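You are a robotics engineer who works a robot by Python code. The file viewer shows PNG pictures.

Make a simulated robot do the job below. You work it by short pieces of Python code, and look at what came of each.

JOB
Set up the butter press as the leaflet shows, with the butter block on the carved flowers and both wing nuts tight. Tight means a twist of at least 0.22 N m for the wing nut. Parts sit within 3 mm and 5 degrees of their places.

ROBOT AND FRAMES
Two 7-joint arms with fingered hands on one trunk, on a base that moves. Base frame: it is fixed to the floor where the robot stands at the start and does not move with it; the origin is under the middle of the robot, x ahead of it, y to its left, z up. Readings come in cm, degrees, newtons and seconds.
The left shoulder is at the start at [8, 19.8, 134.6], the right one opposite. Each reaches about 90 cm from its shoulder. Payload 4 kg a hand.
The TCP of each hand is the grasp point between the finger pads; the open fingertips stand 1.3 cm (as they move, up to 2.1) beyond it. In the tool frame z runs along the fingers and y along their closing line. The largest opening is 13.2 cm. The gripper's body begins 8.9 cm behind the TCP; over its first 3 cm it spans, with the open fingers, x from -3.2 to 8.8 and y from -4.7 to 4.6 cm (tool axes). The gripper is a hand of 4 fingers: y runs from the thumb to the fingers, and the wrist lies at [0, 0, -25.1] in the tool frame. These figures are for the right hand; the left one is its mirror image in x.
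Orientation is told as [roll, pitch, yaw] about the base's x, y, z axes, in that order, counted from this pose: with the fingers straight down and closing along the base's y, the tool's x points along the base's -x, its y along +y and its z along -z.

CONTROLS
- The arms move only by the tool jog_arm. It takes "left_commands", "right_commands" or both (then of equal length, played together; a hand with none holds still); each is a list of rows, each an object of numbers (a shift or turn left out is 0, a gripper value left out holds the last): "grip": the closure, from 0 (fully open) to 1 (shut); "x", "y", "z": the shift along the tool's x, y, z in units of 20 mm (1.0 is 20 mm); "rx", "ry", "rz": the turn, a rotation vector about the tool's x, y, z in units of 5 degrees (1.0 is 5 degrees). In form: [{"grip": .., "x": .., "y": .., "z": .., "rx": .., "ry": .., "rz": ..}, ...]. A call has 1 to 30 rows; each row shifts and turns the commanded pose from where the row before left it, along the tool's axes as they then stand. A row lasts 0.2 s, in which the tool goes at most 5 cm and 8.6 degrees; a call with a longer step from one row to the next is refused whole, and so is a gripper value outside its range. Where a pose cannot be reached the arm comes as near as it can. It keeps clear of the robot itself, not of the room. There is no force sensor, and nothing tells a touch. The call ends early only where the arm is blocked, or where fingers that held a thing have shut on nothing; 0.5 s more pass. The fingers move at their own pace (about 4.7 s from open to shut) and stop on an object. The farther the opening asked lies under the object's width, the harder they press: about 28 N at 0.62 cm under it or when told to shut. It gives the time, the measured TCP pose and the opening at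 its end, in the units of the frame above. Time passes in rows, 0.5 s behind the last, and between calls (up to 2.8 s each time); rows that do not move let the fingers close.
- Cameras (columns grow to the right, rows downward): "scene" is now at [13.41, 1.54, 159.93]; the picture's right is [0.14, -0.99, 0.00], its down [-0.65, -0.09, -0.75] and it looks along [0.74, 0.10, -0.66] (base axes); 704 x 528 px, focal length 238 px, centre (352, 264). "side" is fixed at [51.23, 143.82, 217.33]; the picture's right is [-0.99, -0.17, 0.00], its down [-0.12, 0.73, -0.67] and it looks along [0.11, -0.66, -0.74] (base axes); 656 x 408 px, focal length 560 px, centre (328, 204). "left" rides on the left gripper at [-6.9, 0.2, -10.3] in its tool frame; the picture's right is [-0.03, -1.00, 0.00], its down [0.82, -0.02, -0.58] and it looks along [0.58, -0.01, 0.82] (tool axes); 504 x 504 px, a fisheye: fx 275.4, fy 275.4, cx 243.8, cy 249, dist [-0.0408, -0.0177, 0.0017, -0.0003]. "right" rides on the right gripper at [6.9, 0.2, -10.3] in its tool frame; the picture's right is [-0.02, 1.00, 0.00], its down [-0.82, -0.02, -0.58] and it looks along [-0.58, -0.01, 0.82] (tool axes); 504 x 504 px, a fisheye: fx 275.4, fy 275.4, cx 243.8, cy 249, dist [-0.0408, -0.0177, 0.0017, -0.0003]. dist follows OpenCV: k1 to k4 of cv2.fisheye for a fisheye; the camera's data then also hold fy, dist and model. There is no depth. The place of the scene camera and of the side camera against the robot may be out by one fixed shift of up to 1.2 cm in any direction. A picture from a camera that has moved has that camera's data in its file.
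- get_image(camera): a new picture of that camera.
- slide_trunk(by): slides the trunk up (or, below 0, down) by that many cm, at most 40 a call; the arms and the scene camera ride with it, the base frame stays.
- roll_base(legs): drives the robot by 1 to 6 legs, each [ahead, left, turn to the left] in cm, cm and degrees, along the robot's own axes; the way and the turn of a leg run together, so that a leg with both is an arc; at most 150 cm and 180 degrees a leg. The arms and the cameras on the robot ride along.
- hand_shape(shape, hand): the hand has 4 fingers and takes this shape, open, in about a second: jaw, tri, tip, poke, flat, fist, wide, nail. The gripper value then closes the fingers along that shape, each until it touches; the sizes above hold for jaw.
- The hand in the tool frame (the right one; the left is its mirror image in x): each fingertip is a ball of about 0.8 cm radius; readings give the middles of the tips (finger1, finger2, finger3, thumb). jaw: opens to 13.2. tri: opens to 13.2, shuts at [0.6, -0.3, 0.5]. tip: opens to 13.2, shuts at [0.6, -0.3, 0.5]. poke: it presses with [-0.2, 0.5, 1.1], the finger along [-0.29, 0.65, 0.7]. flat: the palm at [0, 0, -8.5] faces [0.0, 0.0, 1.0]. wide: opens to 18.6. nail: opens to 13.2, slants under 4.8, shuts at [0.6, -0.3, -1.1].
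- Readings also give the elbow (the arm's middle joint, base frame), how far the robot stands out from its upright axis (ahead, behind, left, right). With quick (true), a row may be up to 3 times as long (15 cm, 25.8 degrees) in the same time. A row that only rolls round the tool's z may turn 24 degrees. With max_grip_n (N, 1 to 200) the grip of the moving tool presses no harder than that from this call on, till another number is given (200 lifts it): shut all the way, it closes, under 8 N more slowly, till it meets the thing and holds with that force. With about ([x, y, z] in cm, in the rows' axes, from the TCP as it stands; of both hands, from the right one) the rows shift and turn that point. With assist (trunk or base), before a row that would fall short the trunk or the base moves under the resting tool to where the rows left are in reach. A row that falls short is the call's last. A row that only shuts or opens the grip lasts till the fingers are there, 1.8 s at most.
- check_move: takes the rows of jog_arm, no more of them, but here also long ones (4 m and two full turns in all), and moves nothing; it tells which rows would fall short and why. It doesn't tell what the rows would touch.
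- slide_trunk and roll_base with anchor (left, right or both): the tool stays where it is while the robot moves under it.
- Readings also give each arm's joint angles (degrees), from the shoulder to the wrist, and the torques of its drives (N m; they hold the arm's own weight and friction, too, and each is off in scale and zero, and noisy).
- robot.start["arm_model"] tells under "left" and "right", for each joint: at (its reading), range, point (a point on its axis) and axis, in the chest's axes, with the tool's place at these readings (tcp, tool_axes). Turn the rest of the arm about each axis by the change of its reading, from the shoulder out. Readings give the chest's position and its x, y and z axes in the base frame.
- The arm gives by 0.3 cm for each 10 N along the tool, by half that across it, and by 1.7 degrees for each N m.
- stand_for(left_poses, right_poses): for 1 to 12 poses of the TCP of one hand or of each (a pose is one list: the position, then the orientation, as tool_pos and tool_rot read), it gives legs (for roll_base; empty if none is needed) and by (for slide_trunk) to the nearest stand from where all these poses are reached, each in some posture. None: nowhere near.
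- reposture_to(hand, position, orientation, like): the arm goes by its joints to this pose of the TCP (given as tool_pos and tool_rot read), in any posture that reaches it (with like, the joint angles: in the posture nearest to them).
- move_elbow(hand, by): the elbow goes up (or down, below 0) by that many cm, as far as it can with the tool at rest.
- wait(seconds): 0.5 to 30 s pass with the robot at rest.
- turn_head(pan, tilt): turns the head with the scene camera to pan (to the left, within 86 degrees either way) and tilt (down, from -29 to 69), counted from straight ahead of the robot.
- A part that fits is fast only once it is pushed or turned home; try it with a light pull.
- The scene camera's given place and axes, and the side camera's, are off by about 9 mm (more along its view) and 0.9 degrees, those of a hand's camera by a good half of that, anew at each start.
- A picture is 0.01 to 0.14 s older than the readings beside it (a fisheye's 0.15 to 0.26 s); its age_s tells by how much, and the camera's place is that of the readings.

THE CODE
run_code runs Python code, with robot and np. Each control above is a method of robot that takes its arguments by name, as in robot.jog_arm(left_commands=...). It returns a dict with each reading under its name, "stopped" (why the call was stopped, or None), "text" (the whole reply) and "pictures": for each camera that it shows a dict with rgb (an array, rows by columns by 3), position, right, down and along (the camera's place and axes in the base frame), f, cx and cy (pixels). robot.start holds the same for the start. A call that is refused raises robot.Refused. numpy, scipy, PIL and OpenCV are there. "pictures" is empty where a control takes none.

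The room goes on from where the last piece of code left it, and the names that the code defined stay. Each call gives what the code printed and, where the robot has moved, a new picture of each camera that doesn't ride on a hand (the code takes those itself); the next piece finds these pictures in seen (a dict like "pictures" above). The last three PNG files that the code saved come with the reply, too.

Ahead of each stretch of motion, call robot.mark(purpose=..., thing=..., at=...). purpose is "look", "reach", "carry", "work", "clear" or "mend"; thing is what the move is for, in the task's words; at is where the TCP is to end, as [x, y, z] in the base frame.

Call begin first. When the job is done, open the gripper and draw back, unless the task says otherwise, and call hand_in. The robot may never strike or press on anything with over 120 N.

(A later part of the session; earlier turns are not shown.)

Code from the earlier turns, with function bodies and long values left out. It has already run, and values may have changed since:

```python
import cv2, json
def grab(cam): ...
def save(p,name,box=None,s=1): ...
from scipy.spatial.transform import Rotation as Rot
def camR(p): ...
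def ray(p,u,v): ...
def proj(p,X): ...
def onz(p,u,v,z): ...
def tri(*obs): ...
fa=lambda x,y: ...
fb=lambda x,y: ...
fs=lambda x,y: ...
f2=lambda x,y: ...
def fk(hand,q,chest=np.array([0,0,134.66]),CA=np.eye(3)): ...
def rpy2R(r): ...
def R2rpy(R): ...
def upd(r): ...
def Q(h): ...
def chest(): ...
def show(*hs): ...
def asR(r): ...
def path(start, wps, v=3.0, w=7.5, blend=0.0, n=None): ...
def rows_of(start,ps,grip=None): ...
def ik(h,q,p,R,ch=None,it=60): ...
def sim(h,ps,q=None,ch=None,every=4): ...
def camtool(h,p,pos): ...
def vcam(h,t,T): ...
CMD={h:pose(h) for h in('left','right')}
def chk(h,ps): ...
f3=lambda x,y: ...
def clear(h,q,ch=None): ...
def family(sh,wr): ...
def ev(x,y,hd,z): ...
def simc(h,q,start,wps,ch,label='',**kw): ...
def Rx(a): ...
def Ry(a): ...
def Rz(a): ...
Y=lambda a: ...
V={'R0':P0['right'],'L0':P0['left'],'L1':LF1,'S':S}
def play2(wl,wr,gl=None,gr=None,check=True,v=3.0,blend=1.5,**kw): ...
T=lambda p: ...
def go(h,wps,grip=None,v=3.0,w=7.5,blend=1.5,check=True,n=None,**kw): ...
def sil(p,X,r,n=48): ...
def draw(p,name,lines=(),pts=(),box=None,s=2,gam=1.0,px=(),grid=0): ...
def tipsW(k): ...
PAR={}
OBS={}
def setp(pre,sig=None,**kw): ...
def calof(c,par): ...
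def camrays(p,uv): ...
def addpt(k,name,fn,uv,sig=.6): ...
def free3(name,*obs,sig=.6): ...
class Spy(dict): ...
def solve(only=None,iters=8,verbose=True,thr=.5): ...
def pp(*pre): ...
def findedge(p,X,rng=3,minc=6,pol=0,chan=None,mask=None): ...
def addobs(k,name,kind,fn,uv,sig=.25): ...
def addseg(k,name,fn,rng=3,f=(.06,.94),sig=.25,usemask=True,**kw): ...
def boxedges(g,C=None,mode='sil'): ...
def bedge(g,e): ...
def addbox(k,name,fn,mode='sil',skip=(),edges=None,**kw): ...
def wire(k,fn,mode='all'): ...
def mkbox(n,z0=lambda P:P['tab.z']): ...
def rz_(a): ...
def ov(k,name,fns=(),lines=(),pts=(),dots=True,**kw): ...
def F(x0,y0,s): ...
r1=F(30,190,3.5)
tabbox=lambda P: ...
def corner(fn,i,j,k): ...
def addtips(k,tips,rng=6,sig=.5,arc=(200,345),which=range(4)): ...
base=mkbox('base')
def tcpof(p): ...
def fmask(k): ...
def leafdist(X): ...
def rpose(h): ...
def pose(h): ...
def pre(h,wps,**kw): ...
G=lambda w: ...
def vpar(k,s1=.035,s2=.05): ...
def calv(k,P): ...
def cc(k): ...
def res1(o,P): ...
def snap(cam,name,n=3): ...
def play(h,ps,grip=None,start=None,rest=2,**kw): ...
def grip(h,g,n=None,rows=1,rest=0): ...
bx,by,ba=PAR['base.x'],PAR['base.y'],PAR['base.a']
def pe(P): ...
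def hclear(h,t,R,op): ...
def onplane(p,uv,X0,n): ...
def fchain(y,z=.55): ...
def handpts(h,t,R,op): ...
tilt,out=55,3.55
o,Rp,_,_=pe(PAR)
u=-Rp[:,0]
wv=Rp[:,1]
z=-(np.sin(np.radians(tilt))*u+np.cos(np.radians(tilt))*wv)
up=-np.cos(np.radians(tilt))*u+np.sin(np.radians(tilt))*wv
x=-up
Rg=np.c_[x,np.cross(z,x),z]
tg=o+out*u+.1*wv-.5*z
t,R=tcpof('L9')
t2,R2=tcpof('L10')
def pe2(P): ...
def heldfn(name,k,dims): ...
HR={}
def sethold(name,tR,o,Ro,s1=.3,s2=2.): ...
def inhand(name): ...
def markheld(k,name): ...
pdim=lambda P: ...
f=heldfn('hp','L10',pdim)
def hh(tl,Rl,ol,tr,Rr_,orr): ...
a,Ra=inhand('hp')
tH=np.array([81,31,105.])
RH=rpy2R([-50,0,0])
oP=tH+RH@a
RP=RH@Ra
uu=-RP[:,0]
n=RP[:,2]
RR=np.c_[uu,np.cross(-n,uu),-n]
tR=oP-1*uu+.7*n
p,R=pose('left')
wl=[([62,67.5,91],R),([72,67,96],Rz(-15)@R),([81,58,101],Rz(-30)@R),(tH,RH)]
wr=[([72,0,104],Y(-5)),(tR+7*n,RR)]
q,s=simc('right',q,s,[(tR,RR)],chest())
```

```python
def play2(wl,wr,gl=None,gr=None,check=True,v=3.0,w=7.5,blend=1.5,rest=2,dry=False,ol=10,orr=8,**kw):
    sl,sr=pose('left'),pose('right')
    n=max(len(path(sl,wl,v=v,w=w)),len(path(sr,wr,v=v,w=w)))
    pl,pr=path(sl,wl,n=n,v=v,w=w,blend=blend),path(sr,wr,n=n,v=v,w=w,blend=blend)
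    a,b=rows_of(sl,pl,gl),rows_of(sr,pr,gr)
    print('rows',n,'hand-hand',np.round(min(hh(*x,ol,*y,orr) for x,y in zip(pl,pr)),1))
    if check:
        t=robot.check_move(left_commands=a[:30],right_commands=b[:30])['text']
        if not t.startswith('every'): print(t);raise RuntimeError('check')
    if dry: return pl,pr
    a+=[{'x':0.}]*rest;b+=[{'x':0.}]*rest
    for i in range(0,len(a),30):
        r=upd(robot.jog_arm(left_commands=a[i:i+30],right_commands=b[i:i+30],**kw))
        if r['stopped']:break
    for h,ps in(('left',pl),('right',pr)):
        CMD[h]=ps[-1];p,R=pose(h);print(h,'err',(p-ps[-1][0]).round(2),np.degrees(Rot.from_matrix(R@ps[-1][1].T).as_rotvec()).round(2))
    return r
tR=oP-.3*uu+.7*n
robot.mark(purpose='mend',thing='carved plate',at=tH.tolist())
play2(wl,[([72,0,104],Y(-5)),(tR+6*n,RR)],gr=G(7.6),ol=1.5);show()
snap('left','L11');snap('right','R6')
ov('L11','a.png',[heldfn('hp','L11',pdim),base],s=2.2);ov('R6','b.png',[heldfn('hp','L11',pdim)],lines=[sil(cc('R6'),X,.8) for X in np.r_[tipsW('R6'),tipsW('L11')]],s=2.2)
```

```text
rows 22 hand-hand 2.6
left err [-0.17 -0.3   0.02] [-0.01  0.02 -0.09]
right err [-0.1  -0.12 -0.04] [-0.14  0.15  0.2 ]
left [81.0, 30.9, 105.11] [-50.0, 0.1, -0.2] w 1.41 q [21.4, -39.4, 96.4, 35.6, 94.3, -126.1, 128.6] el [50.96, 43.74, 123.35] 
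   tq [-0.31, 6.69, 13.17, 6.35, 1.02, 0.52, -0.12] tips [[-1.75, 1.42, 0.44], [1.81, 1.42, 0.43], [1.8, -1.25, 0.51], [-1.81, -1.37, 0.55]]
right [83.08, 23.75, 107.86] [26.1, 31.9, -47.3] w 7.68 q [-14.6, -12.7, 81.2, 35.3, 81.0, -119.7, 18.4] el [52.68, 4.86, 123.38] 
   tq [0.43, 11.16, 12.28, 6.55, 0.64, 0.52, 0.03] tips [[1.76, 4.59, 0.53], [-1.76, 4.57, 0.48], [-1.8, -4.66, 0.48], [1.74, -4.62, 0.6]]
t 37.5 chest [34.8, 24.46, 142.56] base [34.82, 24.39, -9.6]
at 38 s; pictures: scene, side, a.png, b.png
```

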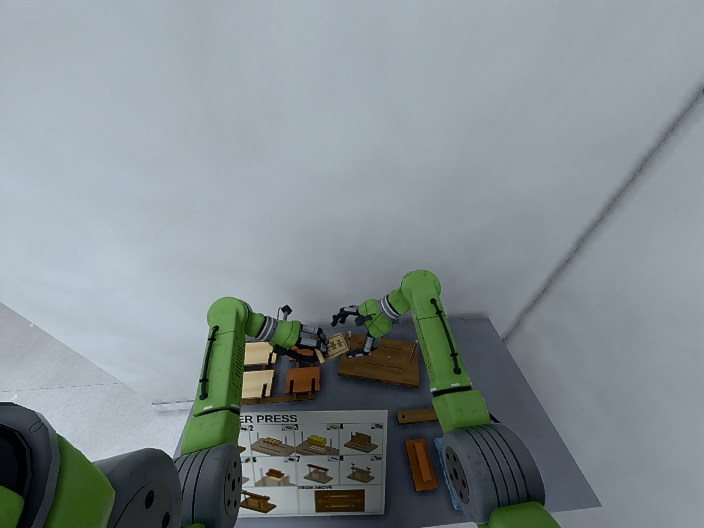

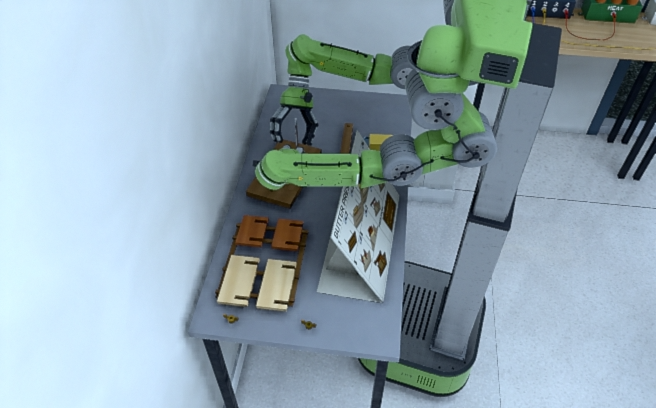

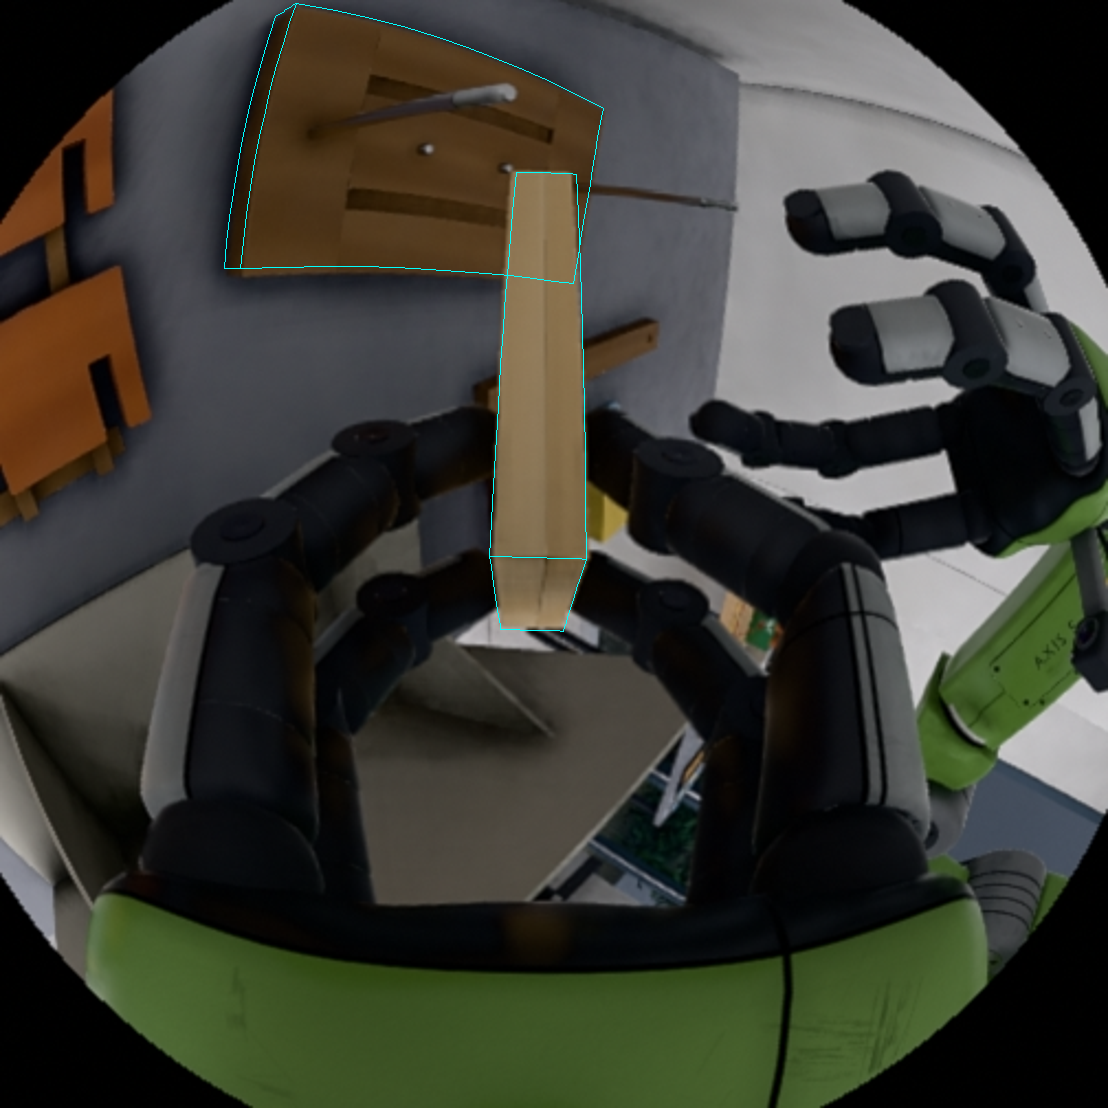

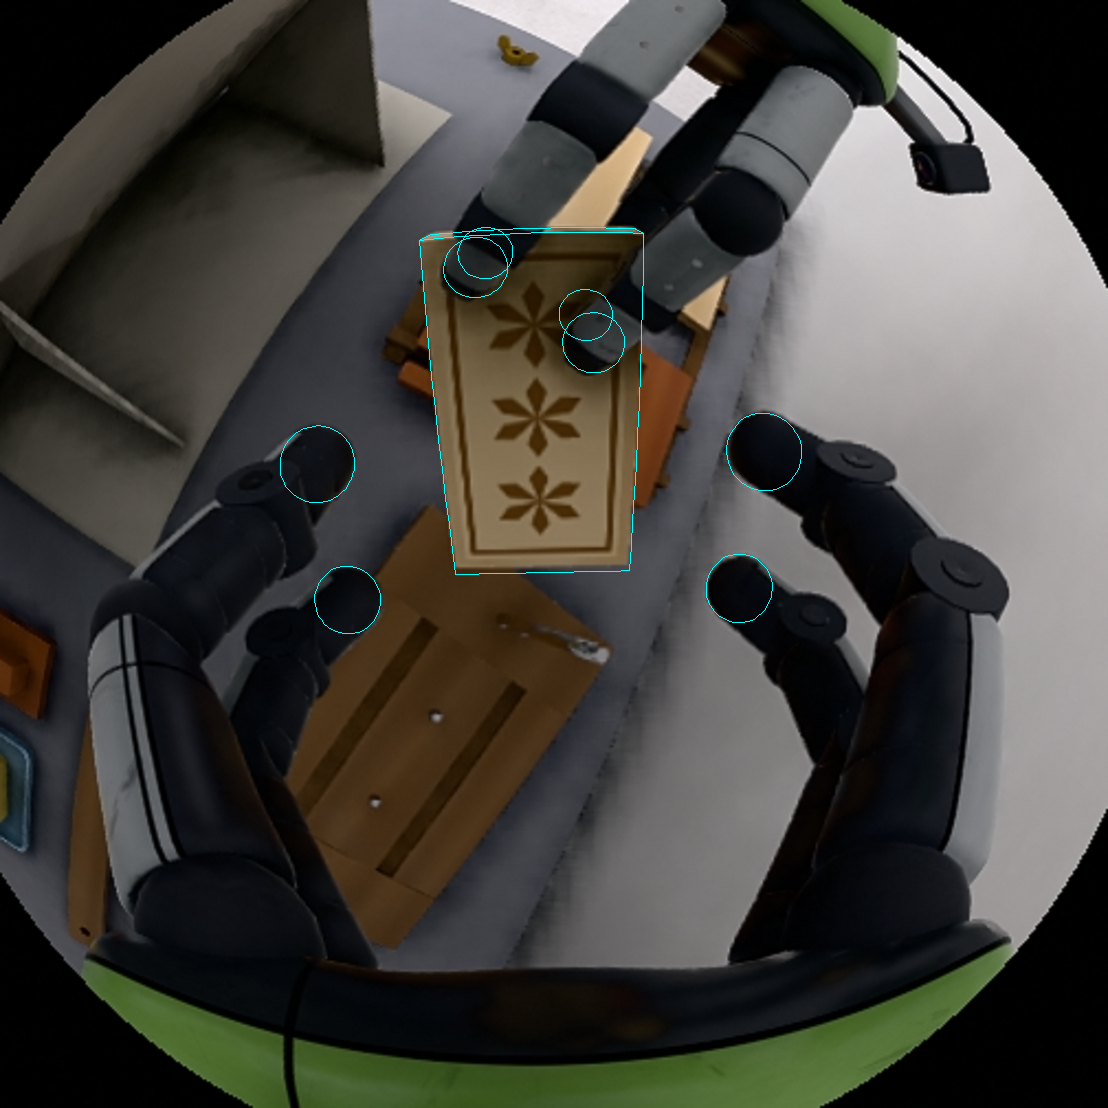

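```python
setp('gr',off=(3.55,.3),w=(1.2,.3),L=(15.4,.5),d=(.6,.3));setp('peg',s=(3.5,.1),h=(.7,.3));setp('rod',s=(11,.2),r=(.3,.1),h=(14,.5))
def B(P,x,y,z=0): return np.array([P['base.x'],P['base.y'],P['tab.z']+P['base.H']])+rz_(P['base.a'])@np.array([x,y,z])
def gedge(s,e): return lambda P:(B(P,-P['gr.L']/2,s*P['gr.off']+e*P['gr.w']/2),B(P,P['gr.L']/2,s*P['gr.off']+e*P['gr.w']/2))
def gend(s,e): return lambda P:(B(P,e*P['gr.L']/2,s*P['gr.off']-P['gr.w']/2),B(P,e*P['gr.L']/2,s*P['gr.off']+P['gr.w']/2))
def blines():
    P=PAR;return [f(s,e)(P) for f in(gedge,gend) for s in(-1,1) for e in(-1,1)]+[[B(P,s*P[n+'.s'],0),B(P,s*P[n+'.s'],0,P[n+'.h'])] for s in(-1,1) for n in('peg','rod')]
ov('L11','a.png',[base],lines=blines(),box=(90,0,350,150),s=6,gam=.6);ov('R6','b.png',[base],lines=blines(),box=(110,215,300,440),s=5.5,gam=.55)
```

```text
at 38 s; pictures: a.png, b.png
```

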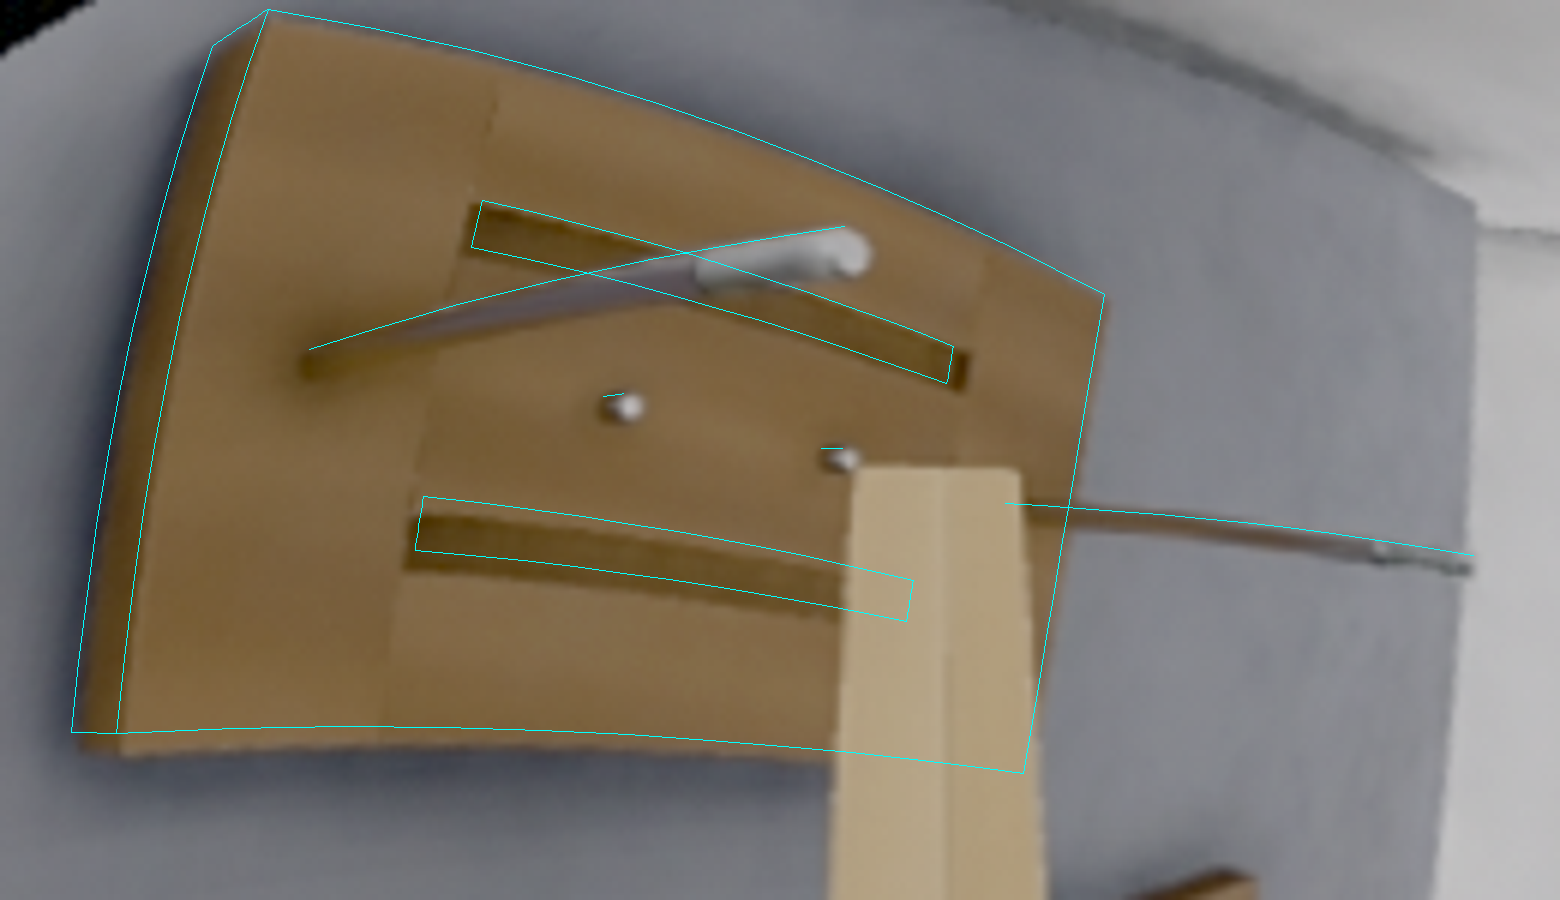

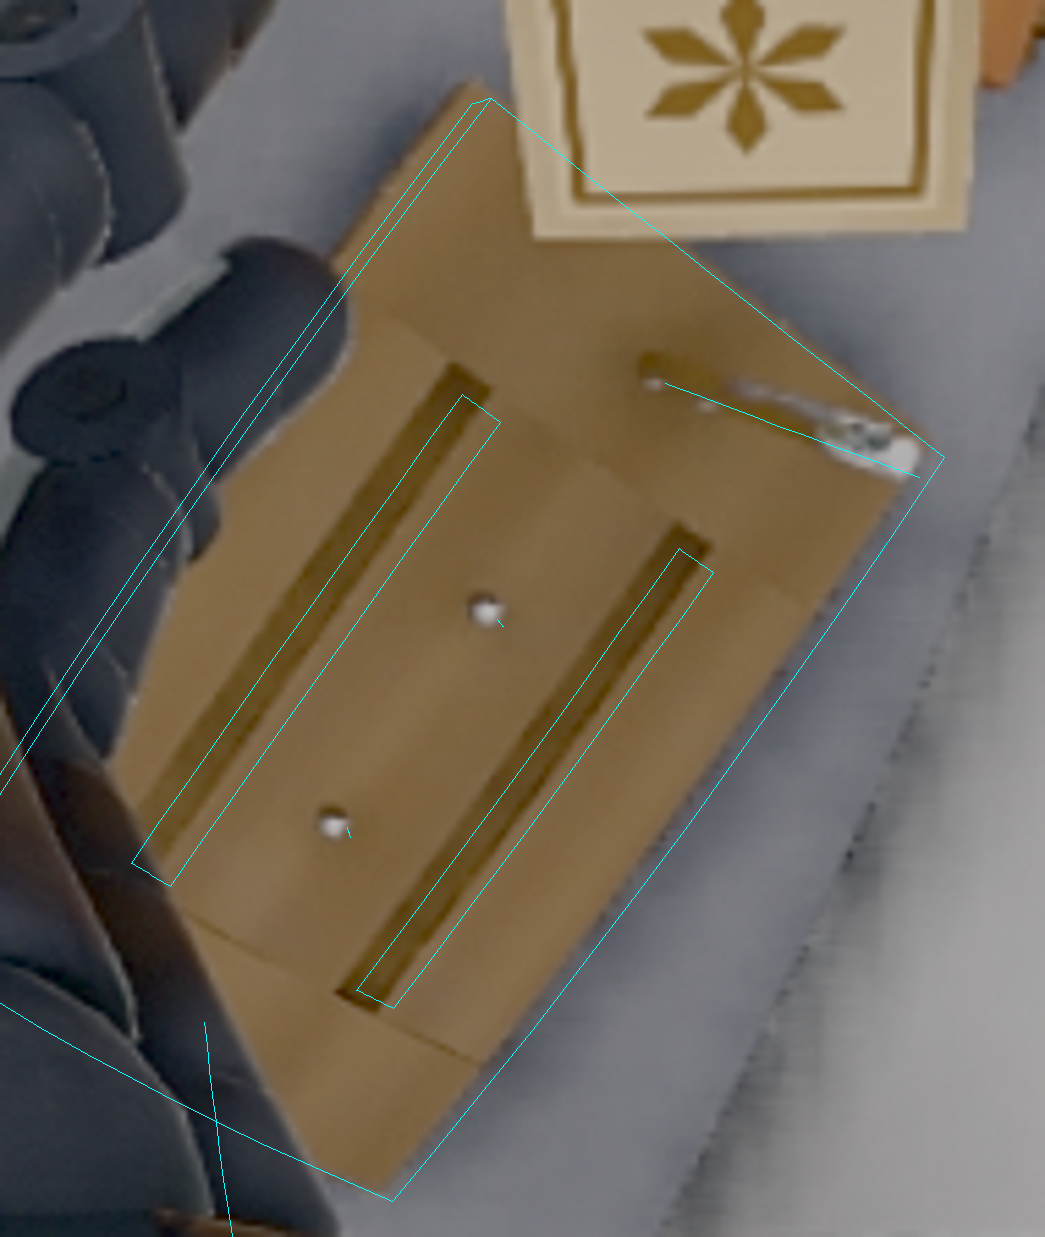

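```python
la=F(90,0,6);rb=F(110,215,5.5)
for k in list(OBS):
    if k[1].startswith('base('): del OBS[k]
gc=lambda s,e,l:(lambda P:B(P,l*P['gr.L']/2,s*P['gr.off']+e*P['gr.w']/2))
pegtop=lambda s:(lambda P:B(P,s*P['peg.s'],0,P['peg.h']))
rodtop=lambda s:(lambda P:B(P,s*P['rod.s'],0,P['rod.h']))
for k,f,L_ in [('L11',la,{(-1,-1,1):(472,204),(-1,1,1):(462,255),(-1,-1,-1):(970,353),(-1,1,-1):(964,392),(1,-1,1):(411,513),(1,1,1):(402,568)}),('R6',rb,{(1,1,1):(454,361),(1,-1,1):(493,391),(-1,1,1):(678,521),(-1,-1,1):(714,546),(-1,1,-1):(334,993),(-1,-1,-1):(375,1013)})]:
    for a,uv in L_.items(): addpt(k,'gc%s'%(a,),gc(*a),f(*uv),.5)
addpt('L11','pg1',pegtop(1),la(631,407),.4);addpt('L11','pg-1',pegtop(-1),la(849,459),.5);addpt('R6','pg1',pegtop(1),rb(486,614),.4);addpt('R6','pg-1',pegtop(-1),rb(334,827),.4)
addpt('L11','rt1',rodtop(1),la(850,252),.6);addpt('L11','rt-1',rodtop(-1),la(1470,569),.7);addpt('R6','rt1',rodtop(1),rb(901,457),.6)
for k,s,uv in[('R0',-1,f2(545,868)),('R1',-1,r1(839,738)),('R3',-1,f2(586,799)),('S',-1,fb(456,233)),('S',1,fb(289,485))]:addpt(k,'rt%d'%s,rodtop(s),uv,1.)
addbox('R6','hp',heldfn('hp','L11',pdim),rng=2.5,edges=[(0,0,1),(0,1,1),(1,1,1)]);addbox('L11','hp',heldfn('hp','L11',pdim),rng=1.5,mode='all',usemask=False,minc=4);markheld('L11','hp')
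addtips('R6',[[1.8,4.6,.55],[-1.8,4.6,.55],[-1.8,-4.6,.55],[1.8,-4.6,.55]],rng=2,arc=(280,420),sig=.4);markheld('R6','tip');markheld('L8','tip')
solve(thr=.7,iters=6)
def addgr(k,rng=1.5,sides=(-1,1),**kw):
    for s in sides:
        for e in(-1,1):
            addseg(k,'ge%d%d'%(s,e),gedge(s,e),rng=rng,minc=5,**kw);addseg(k,'gn%d%d'%(s,e),gend(s,e),rng=rng,minc=5,f=(.25,.75),sig=.35,**kw)
for k in('L11','R6'): addgr(k);addbox(k,'base',base,rng=1.5,chan=(1,0,-1))
for k in('R0','R4','R2'): addbox(k,'base',base,rng=2,chan=(1,0,-1),sig=.5)
solve(thr=.7,iters=6)
pp('left','right','tab','plate','base','gr','peg','rod','but','bar','v_L11','v_R6','v_R4','v_R0')
ov('L11','a.png',[base],lines=blines(),box=(90,0,350,150),s=6,gam=.6);ov('R6','b.png',[base],lines=blines(),box=(110,215,300,440),s=5.5,gam=.55);ov('R4','c.png',[base],lines=blines(),box=(220,240,400,420),s=5.5,gam=.55)
```

```text
n 276 med res 0.16 bad: [(('L0', 'tabc01'), 1.0), (('L3', 'tabc01'), 0.8), (('R6', 'tip1'), 0.7), (('R6', 'tip2'), 1.1)]
n 308 med res 0.16 bad: [(('L0', 'tabc01'), 1.0), (('L3', 'tabc01'), 0.8), (('R6', 'tip2'), 1.0), (('R0', 'base(0, 1, 0)'), 1.7), (('R4', 'base(2, 0, 0)'), 0.8), (('R2', 'base(1, 0, 0)'), 0.9)]
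left 0=0.07(0.02) 1=0.10(0.02) 2=-0.31(0.02) 3=0.08(0.06) 4=-0.39(0.05) 5=-0.42(0.04)
right 0=-0.06(0.02) 1=-0.20(0.02) 2=0.20(0.02) 3=0.07(0.06) 4=-0.08(0.07) 5=0.37(0.04)
tab z=79.98(0.03) x0=47.72(0.03) y1=71.25(0.04) y0=-42.26(0.12) x1=105.26(0.20) a=2.30(0.03) t=2.70(0.04)
plate x=58.92(0.03) y=64.84(0.03) a=-11.78(0.11) L=10.74(0.02) W=5.74(0.01) H=1.59(0.01)
base x=89.50(0.03) y=11.93(0.03) a=79.35(0.08) L=27.75(0.05) W=15.99(0.03) H=2.64(0.05)
gr off=3.62(0.01) w=1.32(0.01) L=16.28(0.04) d=0.60(0.30)
peg s=3.48(0.03) h=0.71(0.06)
rod s=10.96(0.04) r=0.30(0.10) h=13.81(0.06)
but x=57.77(0.03) y=-6.88(0.03) a=6.27(0.08) L=10.25(0.02) W=5.28(0.01) H=4.22(0.04) z0=0.57(0.04)
bar x=71.15(0.04) y=-4.41(0.04) a=93.19(0.08) L=25.54(0.03) W=3.18(0.02) H=1.75(0.02)
v_L11 0=-0.04(0.03) 1=0.03(0.03) 2=0.00(0.03) 3=-0.05(0.04) 4=-0.01(0.04) 5=-0.02(0.05)
v_R6 0=0.03(0.02) 1=0.06(0.02) 2=0.00(0.03) 3=-0.07(0.04) 4=0.04(0.04) 5=-0.03(0.05)
v_R4 0=-0.01(0.03) 1=-0.01(0.03) 2=-0.05(0.03) 3=0.01(0.04) 4=-0.01(0.04) 5=-0.04(0.04)
v_R0 0=0.02(0.03) 1=0.04(0.03) 2=0.05(0.03) 3=-0.01(0.04) 4=0.00(0.04) 5=0.01(0.04)
at 38 s; pictures: a.png, b.png, c.png
```

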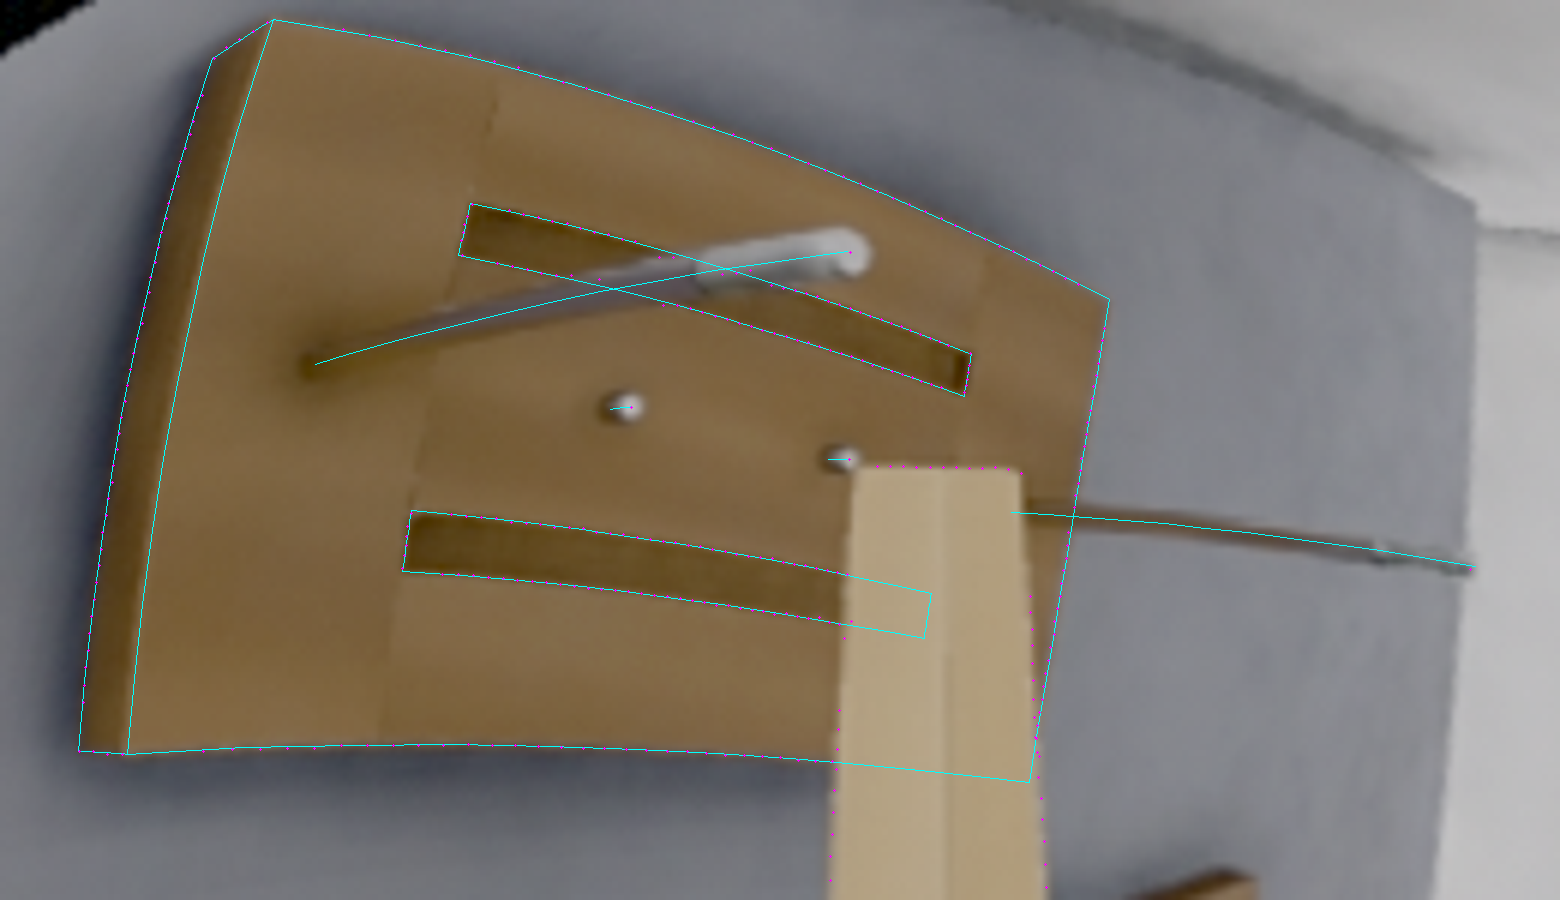

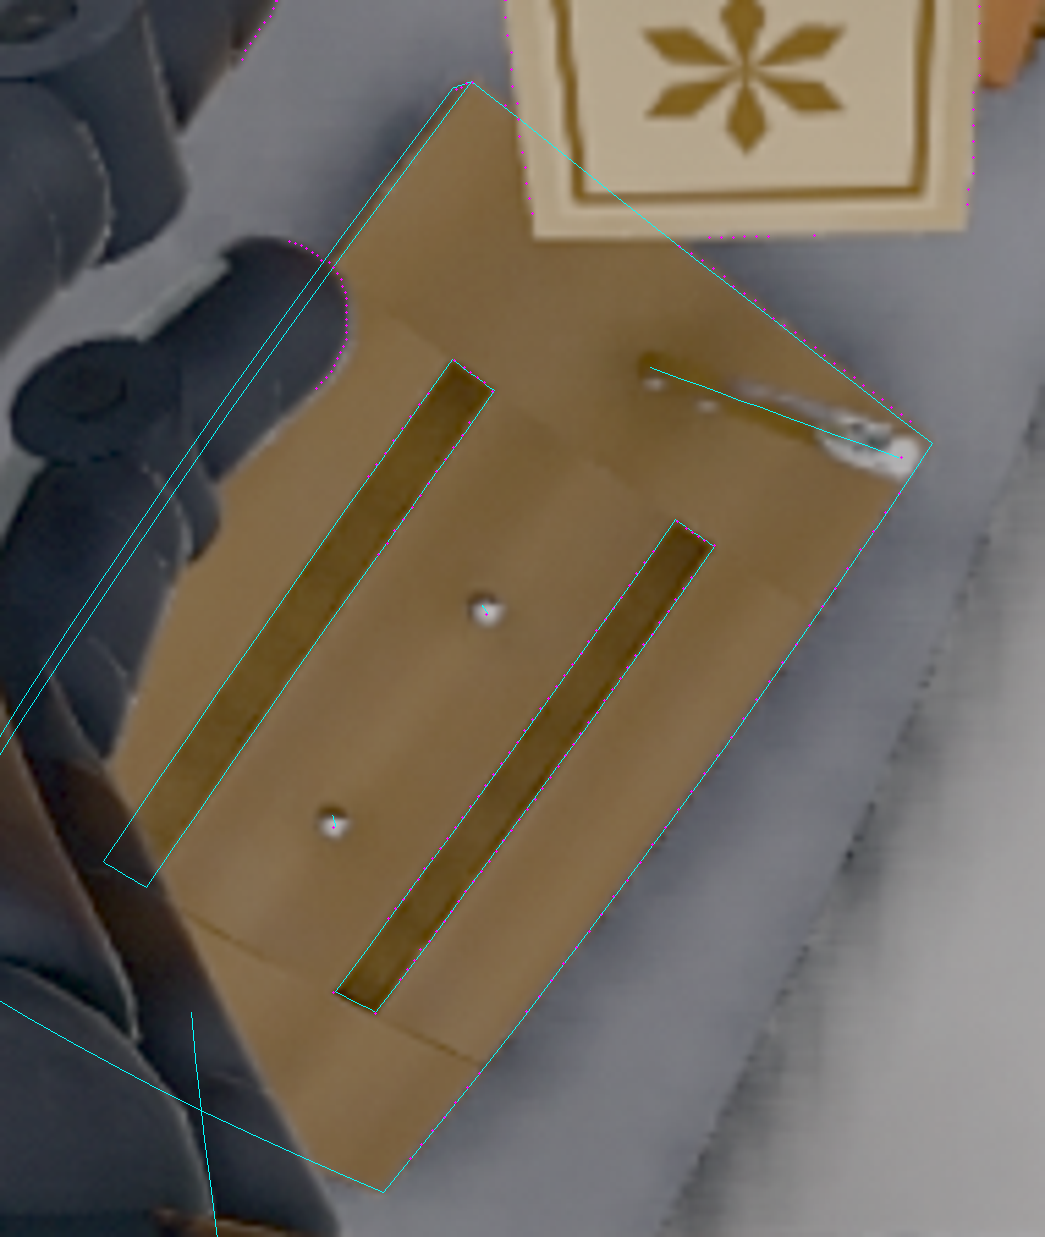

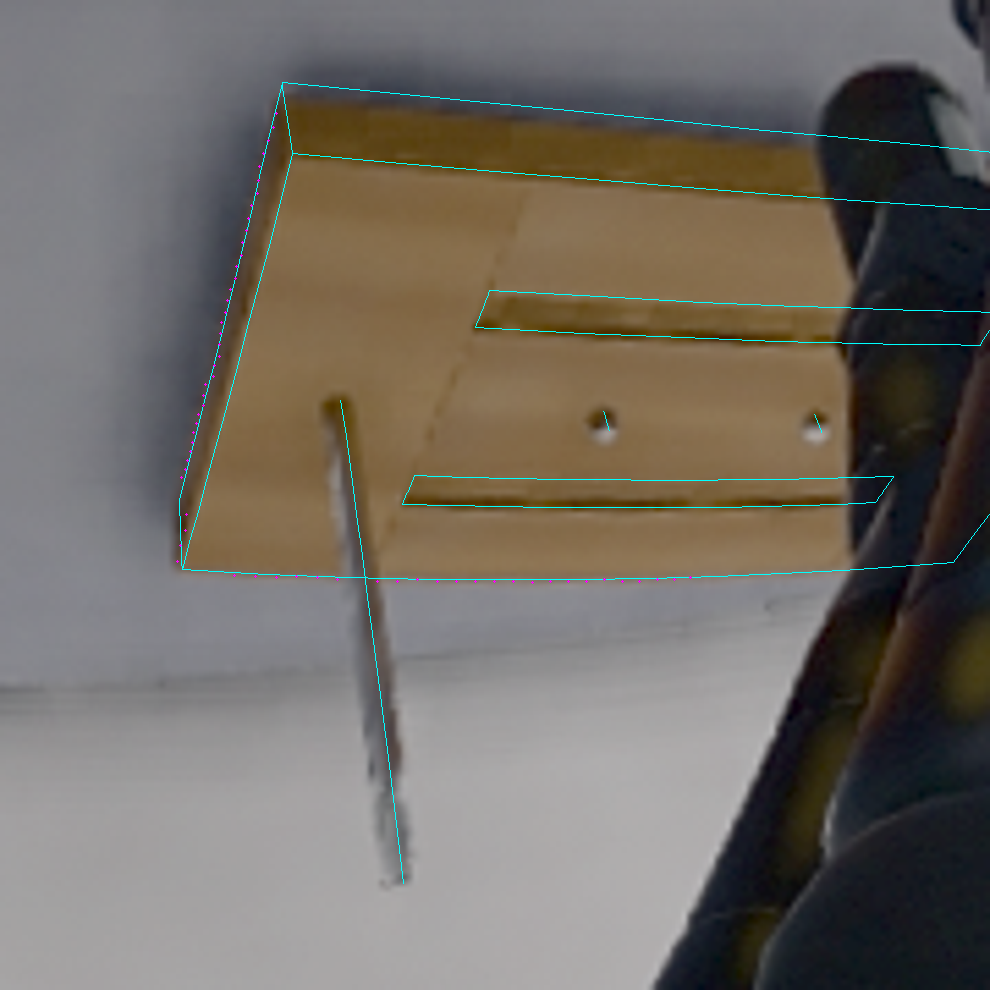

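```python
setp('base',f=(.3,.3))
def base(P): return np.array([P['base.x'],P['base.y'],P['tab.z']]),rz_(P['base.a']),np.array([-P['base.L']/2,-P['base.W']/2,P['base.f']]),np.array([P['base.L']/2,P['base.W']/2,P['base.H']])
for k in list(OBS):
    if k[1].startswith('base('): del OBS[k]
for k in('L11','R6'): addbox(k,'base',base,rng=1.5,chan=(1,0,-1))
for k in('R0','R4','R2'): addbox(k,'base',base,rng=2,chan=(1,0,-1),sig=.5)
solve(thr=.7,iters=6);pp('left','right','tab','plate','base','gr','peg','rod','hp')
t,R=pose('left');a,Ra=inhand('hp');oP=t+R@a;RP=R@Ra;uu=-RP[:,0];n=RP[:,2];RR=np.c_[uu,np.cross(-n,uu),-n];tR=oP-.3*uu+.6*n
robot.mark(purpose='mend',thing='carved plate',at=tR.tolist())
go('right',[(tR,RR)],v=1.5,rest=0)
grip('right',G(5.35),10,rest=3);show('left')
snap('right','R7');snap('left','L12')
ov('L12','a.png',[heldfn('hp','L12',pdim)],box=(120,40,400,320),s=3.5,gam=.7);ov('R7','b.png',[heldfn('hp','L12',pdim)],lines=[sil(cc('R7'),X,.8) for X in tipsW('R7')],box=(60,0,440,380),s=2.8,gam=.7)
```

```text
n 310 med res 0.16 bad: [(('L0', 'tabc01'), 1.0), (('L3', 'tabc01'), 0.8), (('R6', 'tip1'), 0.7), (('R6', 'tip2'), 1.0), (('R0', 'base(2, 0, 0)'), 0.7)]
left 0=0.05(0.02) 1=0.10(0.02) 2=-0.31(0.02) 3=0.08(0.06) 4=-0.34(0.06) 5=-0.40(0.04)
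right 0=-0.08(0.02) 1=-0.20(0.02) 2=0.20(0.02) 3=0.04(0.06) 4=-0.00(0.07) 5=0.37(0.04)
tab z=79.95(0.03) x0=47.74(0.03) y1=71.23(0.04) y0=-42.25(0.12) x1=105.29(0.20) a=2.32(0.03) t=2.70(0.04)
plate x=58.92(0.03) y=64.83(0.03) a=-11.78(0.11) L=10.74(0.02) W=5.74(0.01) H=1.59(0.01)
base x=89.49(0.03) y=11.95(0.03) a=79.39(0.07) L=27.80(0.05) W=15.91(0.03) H=2.79(0.06) f=0.47(0.05)
gr off=3.61(0.01) w=1.32(0.01) L=16.25(0.04) d=0.60(0.30)
peg s=3.47(0.03) h=0.71(0.06)
rod s=10.94(0.04) r=0.30(0.10) h=13.75(0.06)
hp 0=-2.00(0.01) 1=0.07(0.01) 2=3.40(0.02) 3=-0.89(0.13) 4=0.28(0.08) 5=0.06(0.09)
right err [0.19 0.03 0.16] [ 0.3  -0.07 -0.04]
right [83.15, 27.63, 103.3] [26.8, 32.1, -47.2] w 5.42 q [-19.1, -10.8, 72.9, 36.3, 75.0, -108.6, 12.6] el [52.37, 5.83, 121.4] 
   tq [0.42, 12.22, 11.86, 6.25, 0.63, 0.45, -0.01] tips [[1.85, 3.5, 0.51], [-1.82, 3.48, 0.48], [-1.8, -3.45, 0.53], [1.74, -3.53, 0.43]]
t 40.6 chest [34.8, 24.47, 142.56] base [34.82, 24.39, -9.6]
left [81.0, 30.9, 105.11] [-50.0, 0.1, -0.2] w 1.41 q [21.4, -39.4, 96.4, 35.6, 94.3, -126.1, 128.6] el [50.96, 43.74, 123.35] 
   tq [-0.26, 6.56, 13.2, 6.44, 0.93, 0.51, -0.12] tips [[-1.75, 1.42, 0.44], [1.81, 1.42, 0.43], [1.8, -1.25, 0.51], [-1.81, -1.37, 0.55]]
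t 40.6 chest [34.8, 24.47, 142.56] base [34.82, 24.39, -9.6]
at 41 s; pictures: scene, side, a.png, b.png
```

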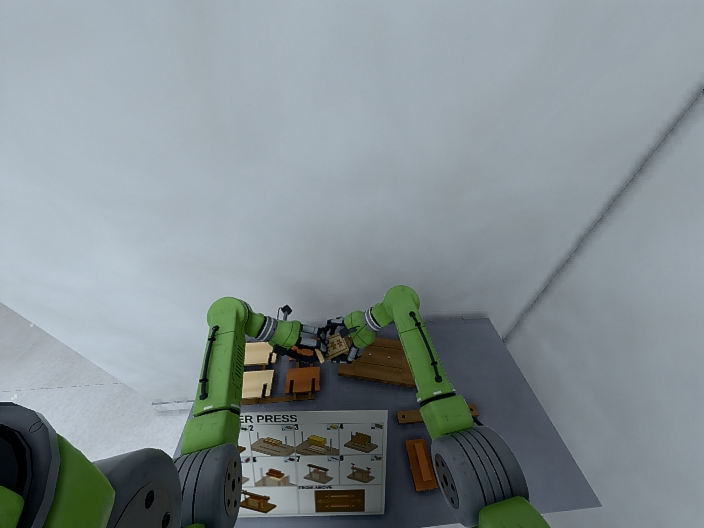

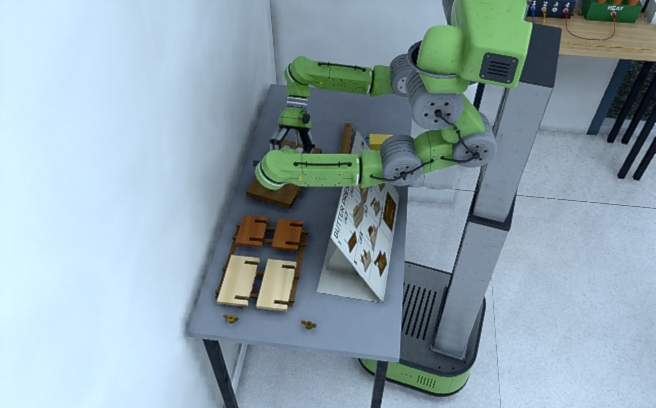

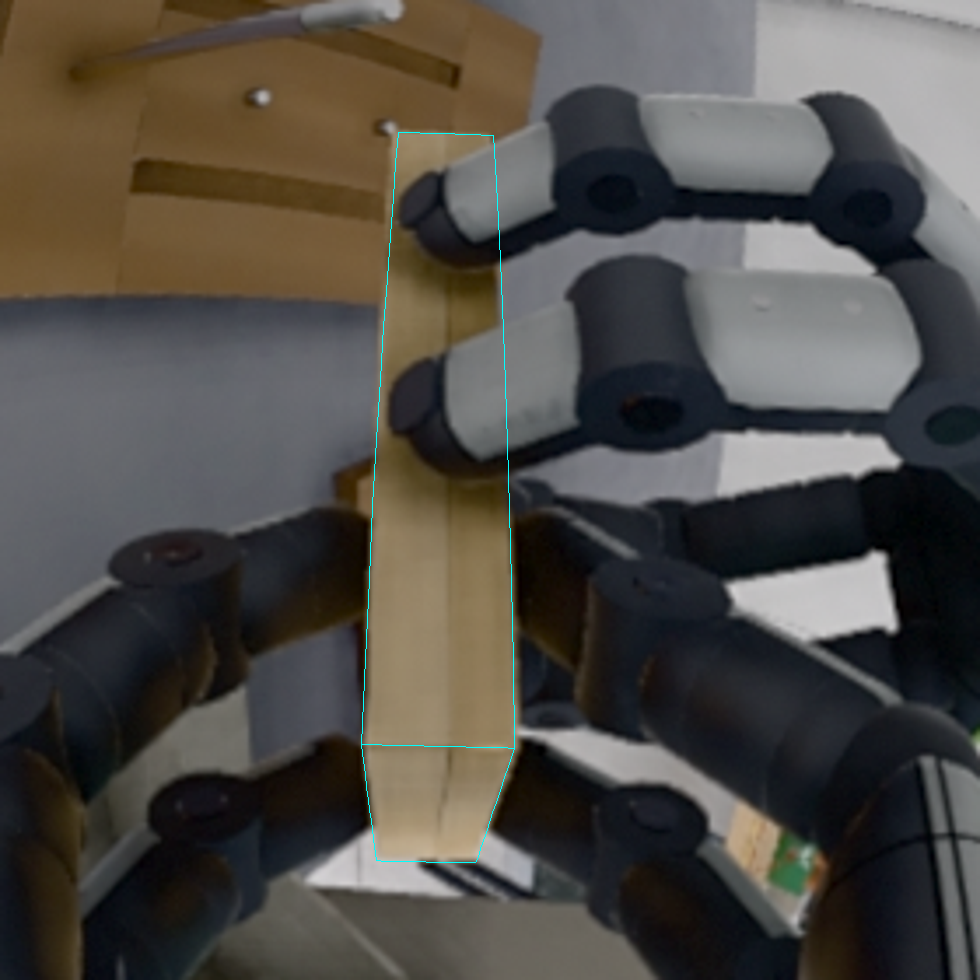

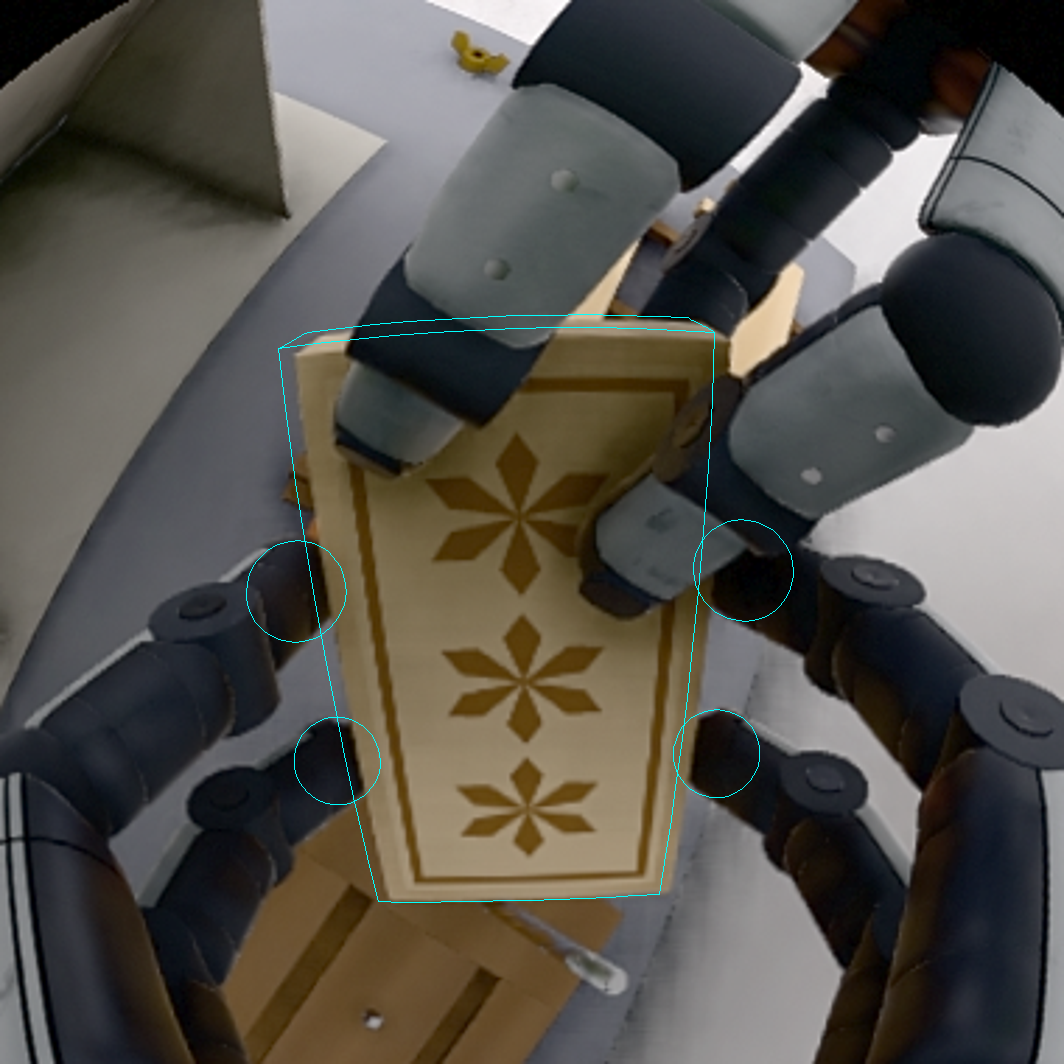

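```python
print(V['L12']['position']-V['L11']['position'],tcpof('R7')[0]-tR)
t,R=pose('left')
robot.mark(purpose='clear',thing='carved plate',at=(t-7*R[:,2]).tolist())
grip('left',G(3.0),rest=0)
go('left',[(t-7*R[:,2],R)],v=1.5);show('right')
snap('right','R8');snap('left','L13')
sethold('rp',(tR,RR),oP,RP);f=heldfn('rp','R8',pdim)
for rng in(6,3,1.5):
    addbox('R8','rp',f,rng=rng,edges=[(0,0,1),(0,1,1),(1,1,1),(1,0,1)],minc=4);markheld('R8','rp');solve(['rp'],verbose=False)
pp('rp');print(HR['rp'])
ov('L13','a.png',[f],box=(120,0,400,280),s=3.5,gam=.7);ov('R8','b.png',[f],lines=[sil(cc('R8'),X,.8) for X in tipsW('R8')],box=(60,0,440,380),s=2.8,gam=.7)
```

```text
[0. 0. 0.] [0.18 0.   0.19]
left [80.84, 30.71, 104.89] [-50.2, 0.0, -0.3] w 2.96 q [21.4, -39.7, 96.4, 35.8, 94.3, -125.9, 128.4] el [50.85, 43.74, 123.61] 
   tq [-0.32, 6.28, 12.97, 6.18, 0.87, 0.46, -0.11] tips [[-1.81, 2.33, 0.53], [1.8, 2.19, 0.48], [1.8, -2.34, 0.61], [-1.84, -2.26, 0.45]]
t 42.1 chest [34.8, 24.47, 142.56] base [34.82, 24.39, -9.6]
left err [-0.1   0.14 -0.02] [-0.01 -0.05  0.03]
right [83.15, 27.64, 103.28] [26.8, 32.1, -47.2] w 5.47 q [-19.1, -11.3, 75.0, 34.3, 74.9, -108.2, 12.1] el [52.43, 5.67, 121.52] 
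   tq [0.37, 11.81, 12.68, 6.71, 0.82, 0.55, 0.02] tips [[1.92, 3.5, 0.54], [-1.82, 3.48, 0.48], [-1.8, -3.45, 0.53], [1.74, -3.53, 0.43]]
t 43.7 chest [34.82, 24.5, 142.26] base [34.82, 24.39, -9.6]
rp 0=0.40(0.01) 1=-0.04(0.01) 2=0.70(0.01) 3=0.31(0.42) 4=-0.49(0.12) 5=-0.04(0.12)
[[-1. -0. -0.]
 [ 0.  1. -0.]
 [-0.  0. -1.]]
at 44 s; pictures: scene, side, a.png, b.png
```

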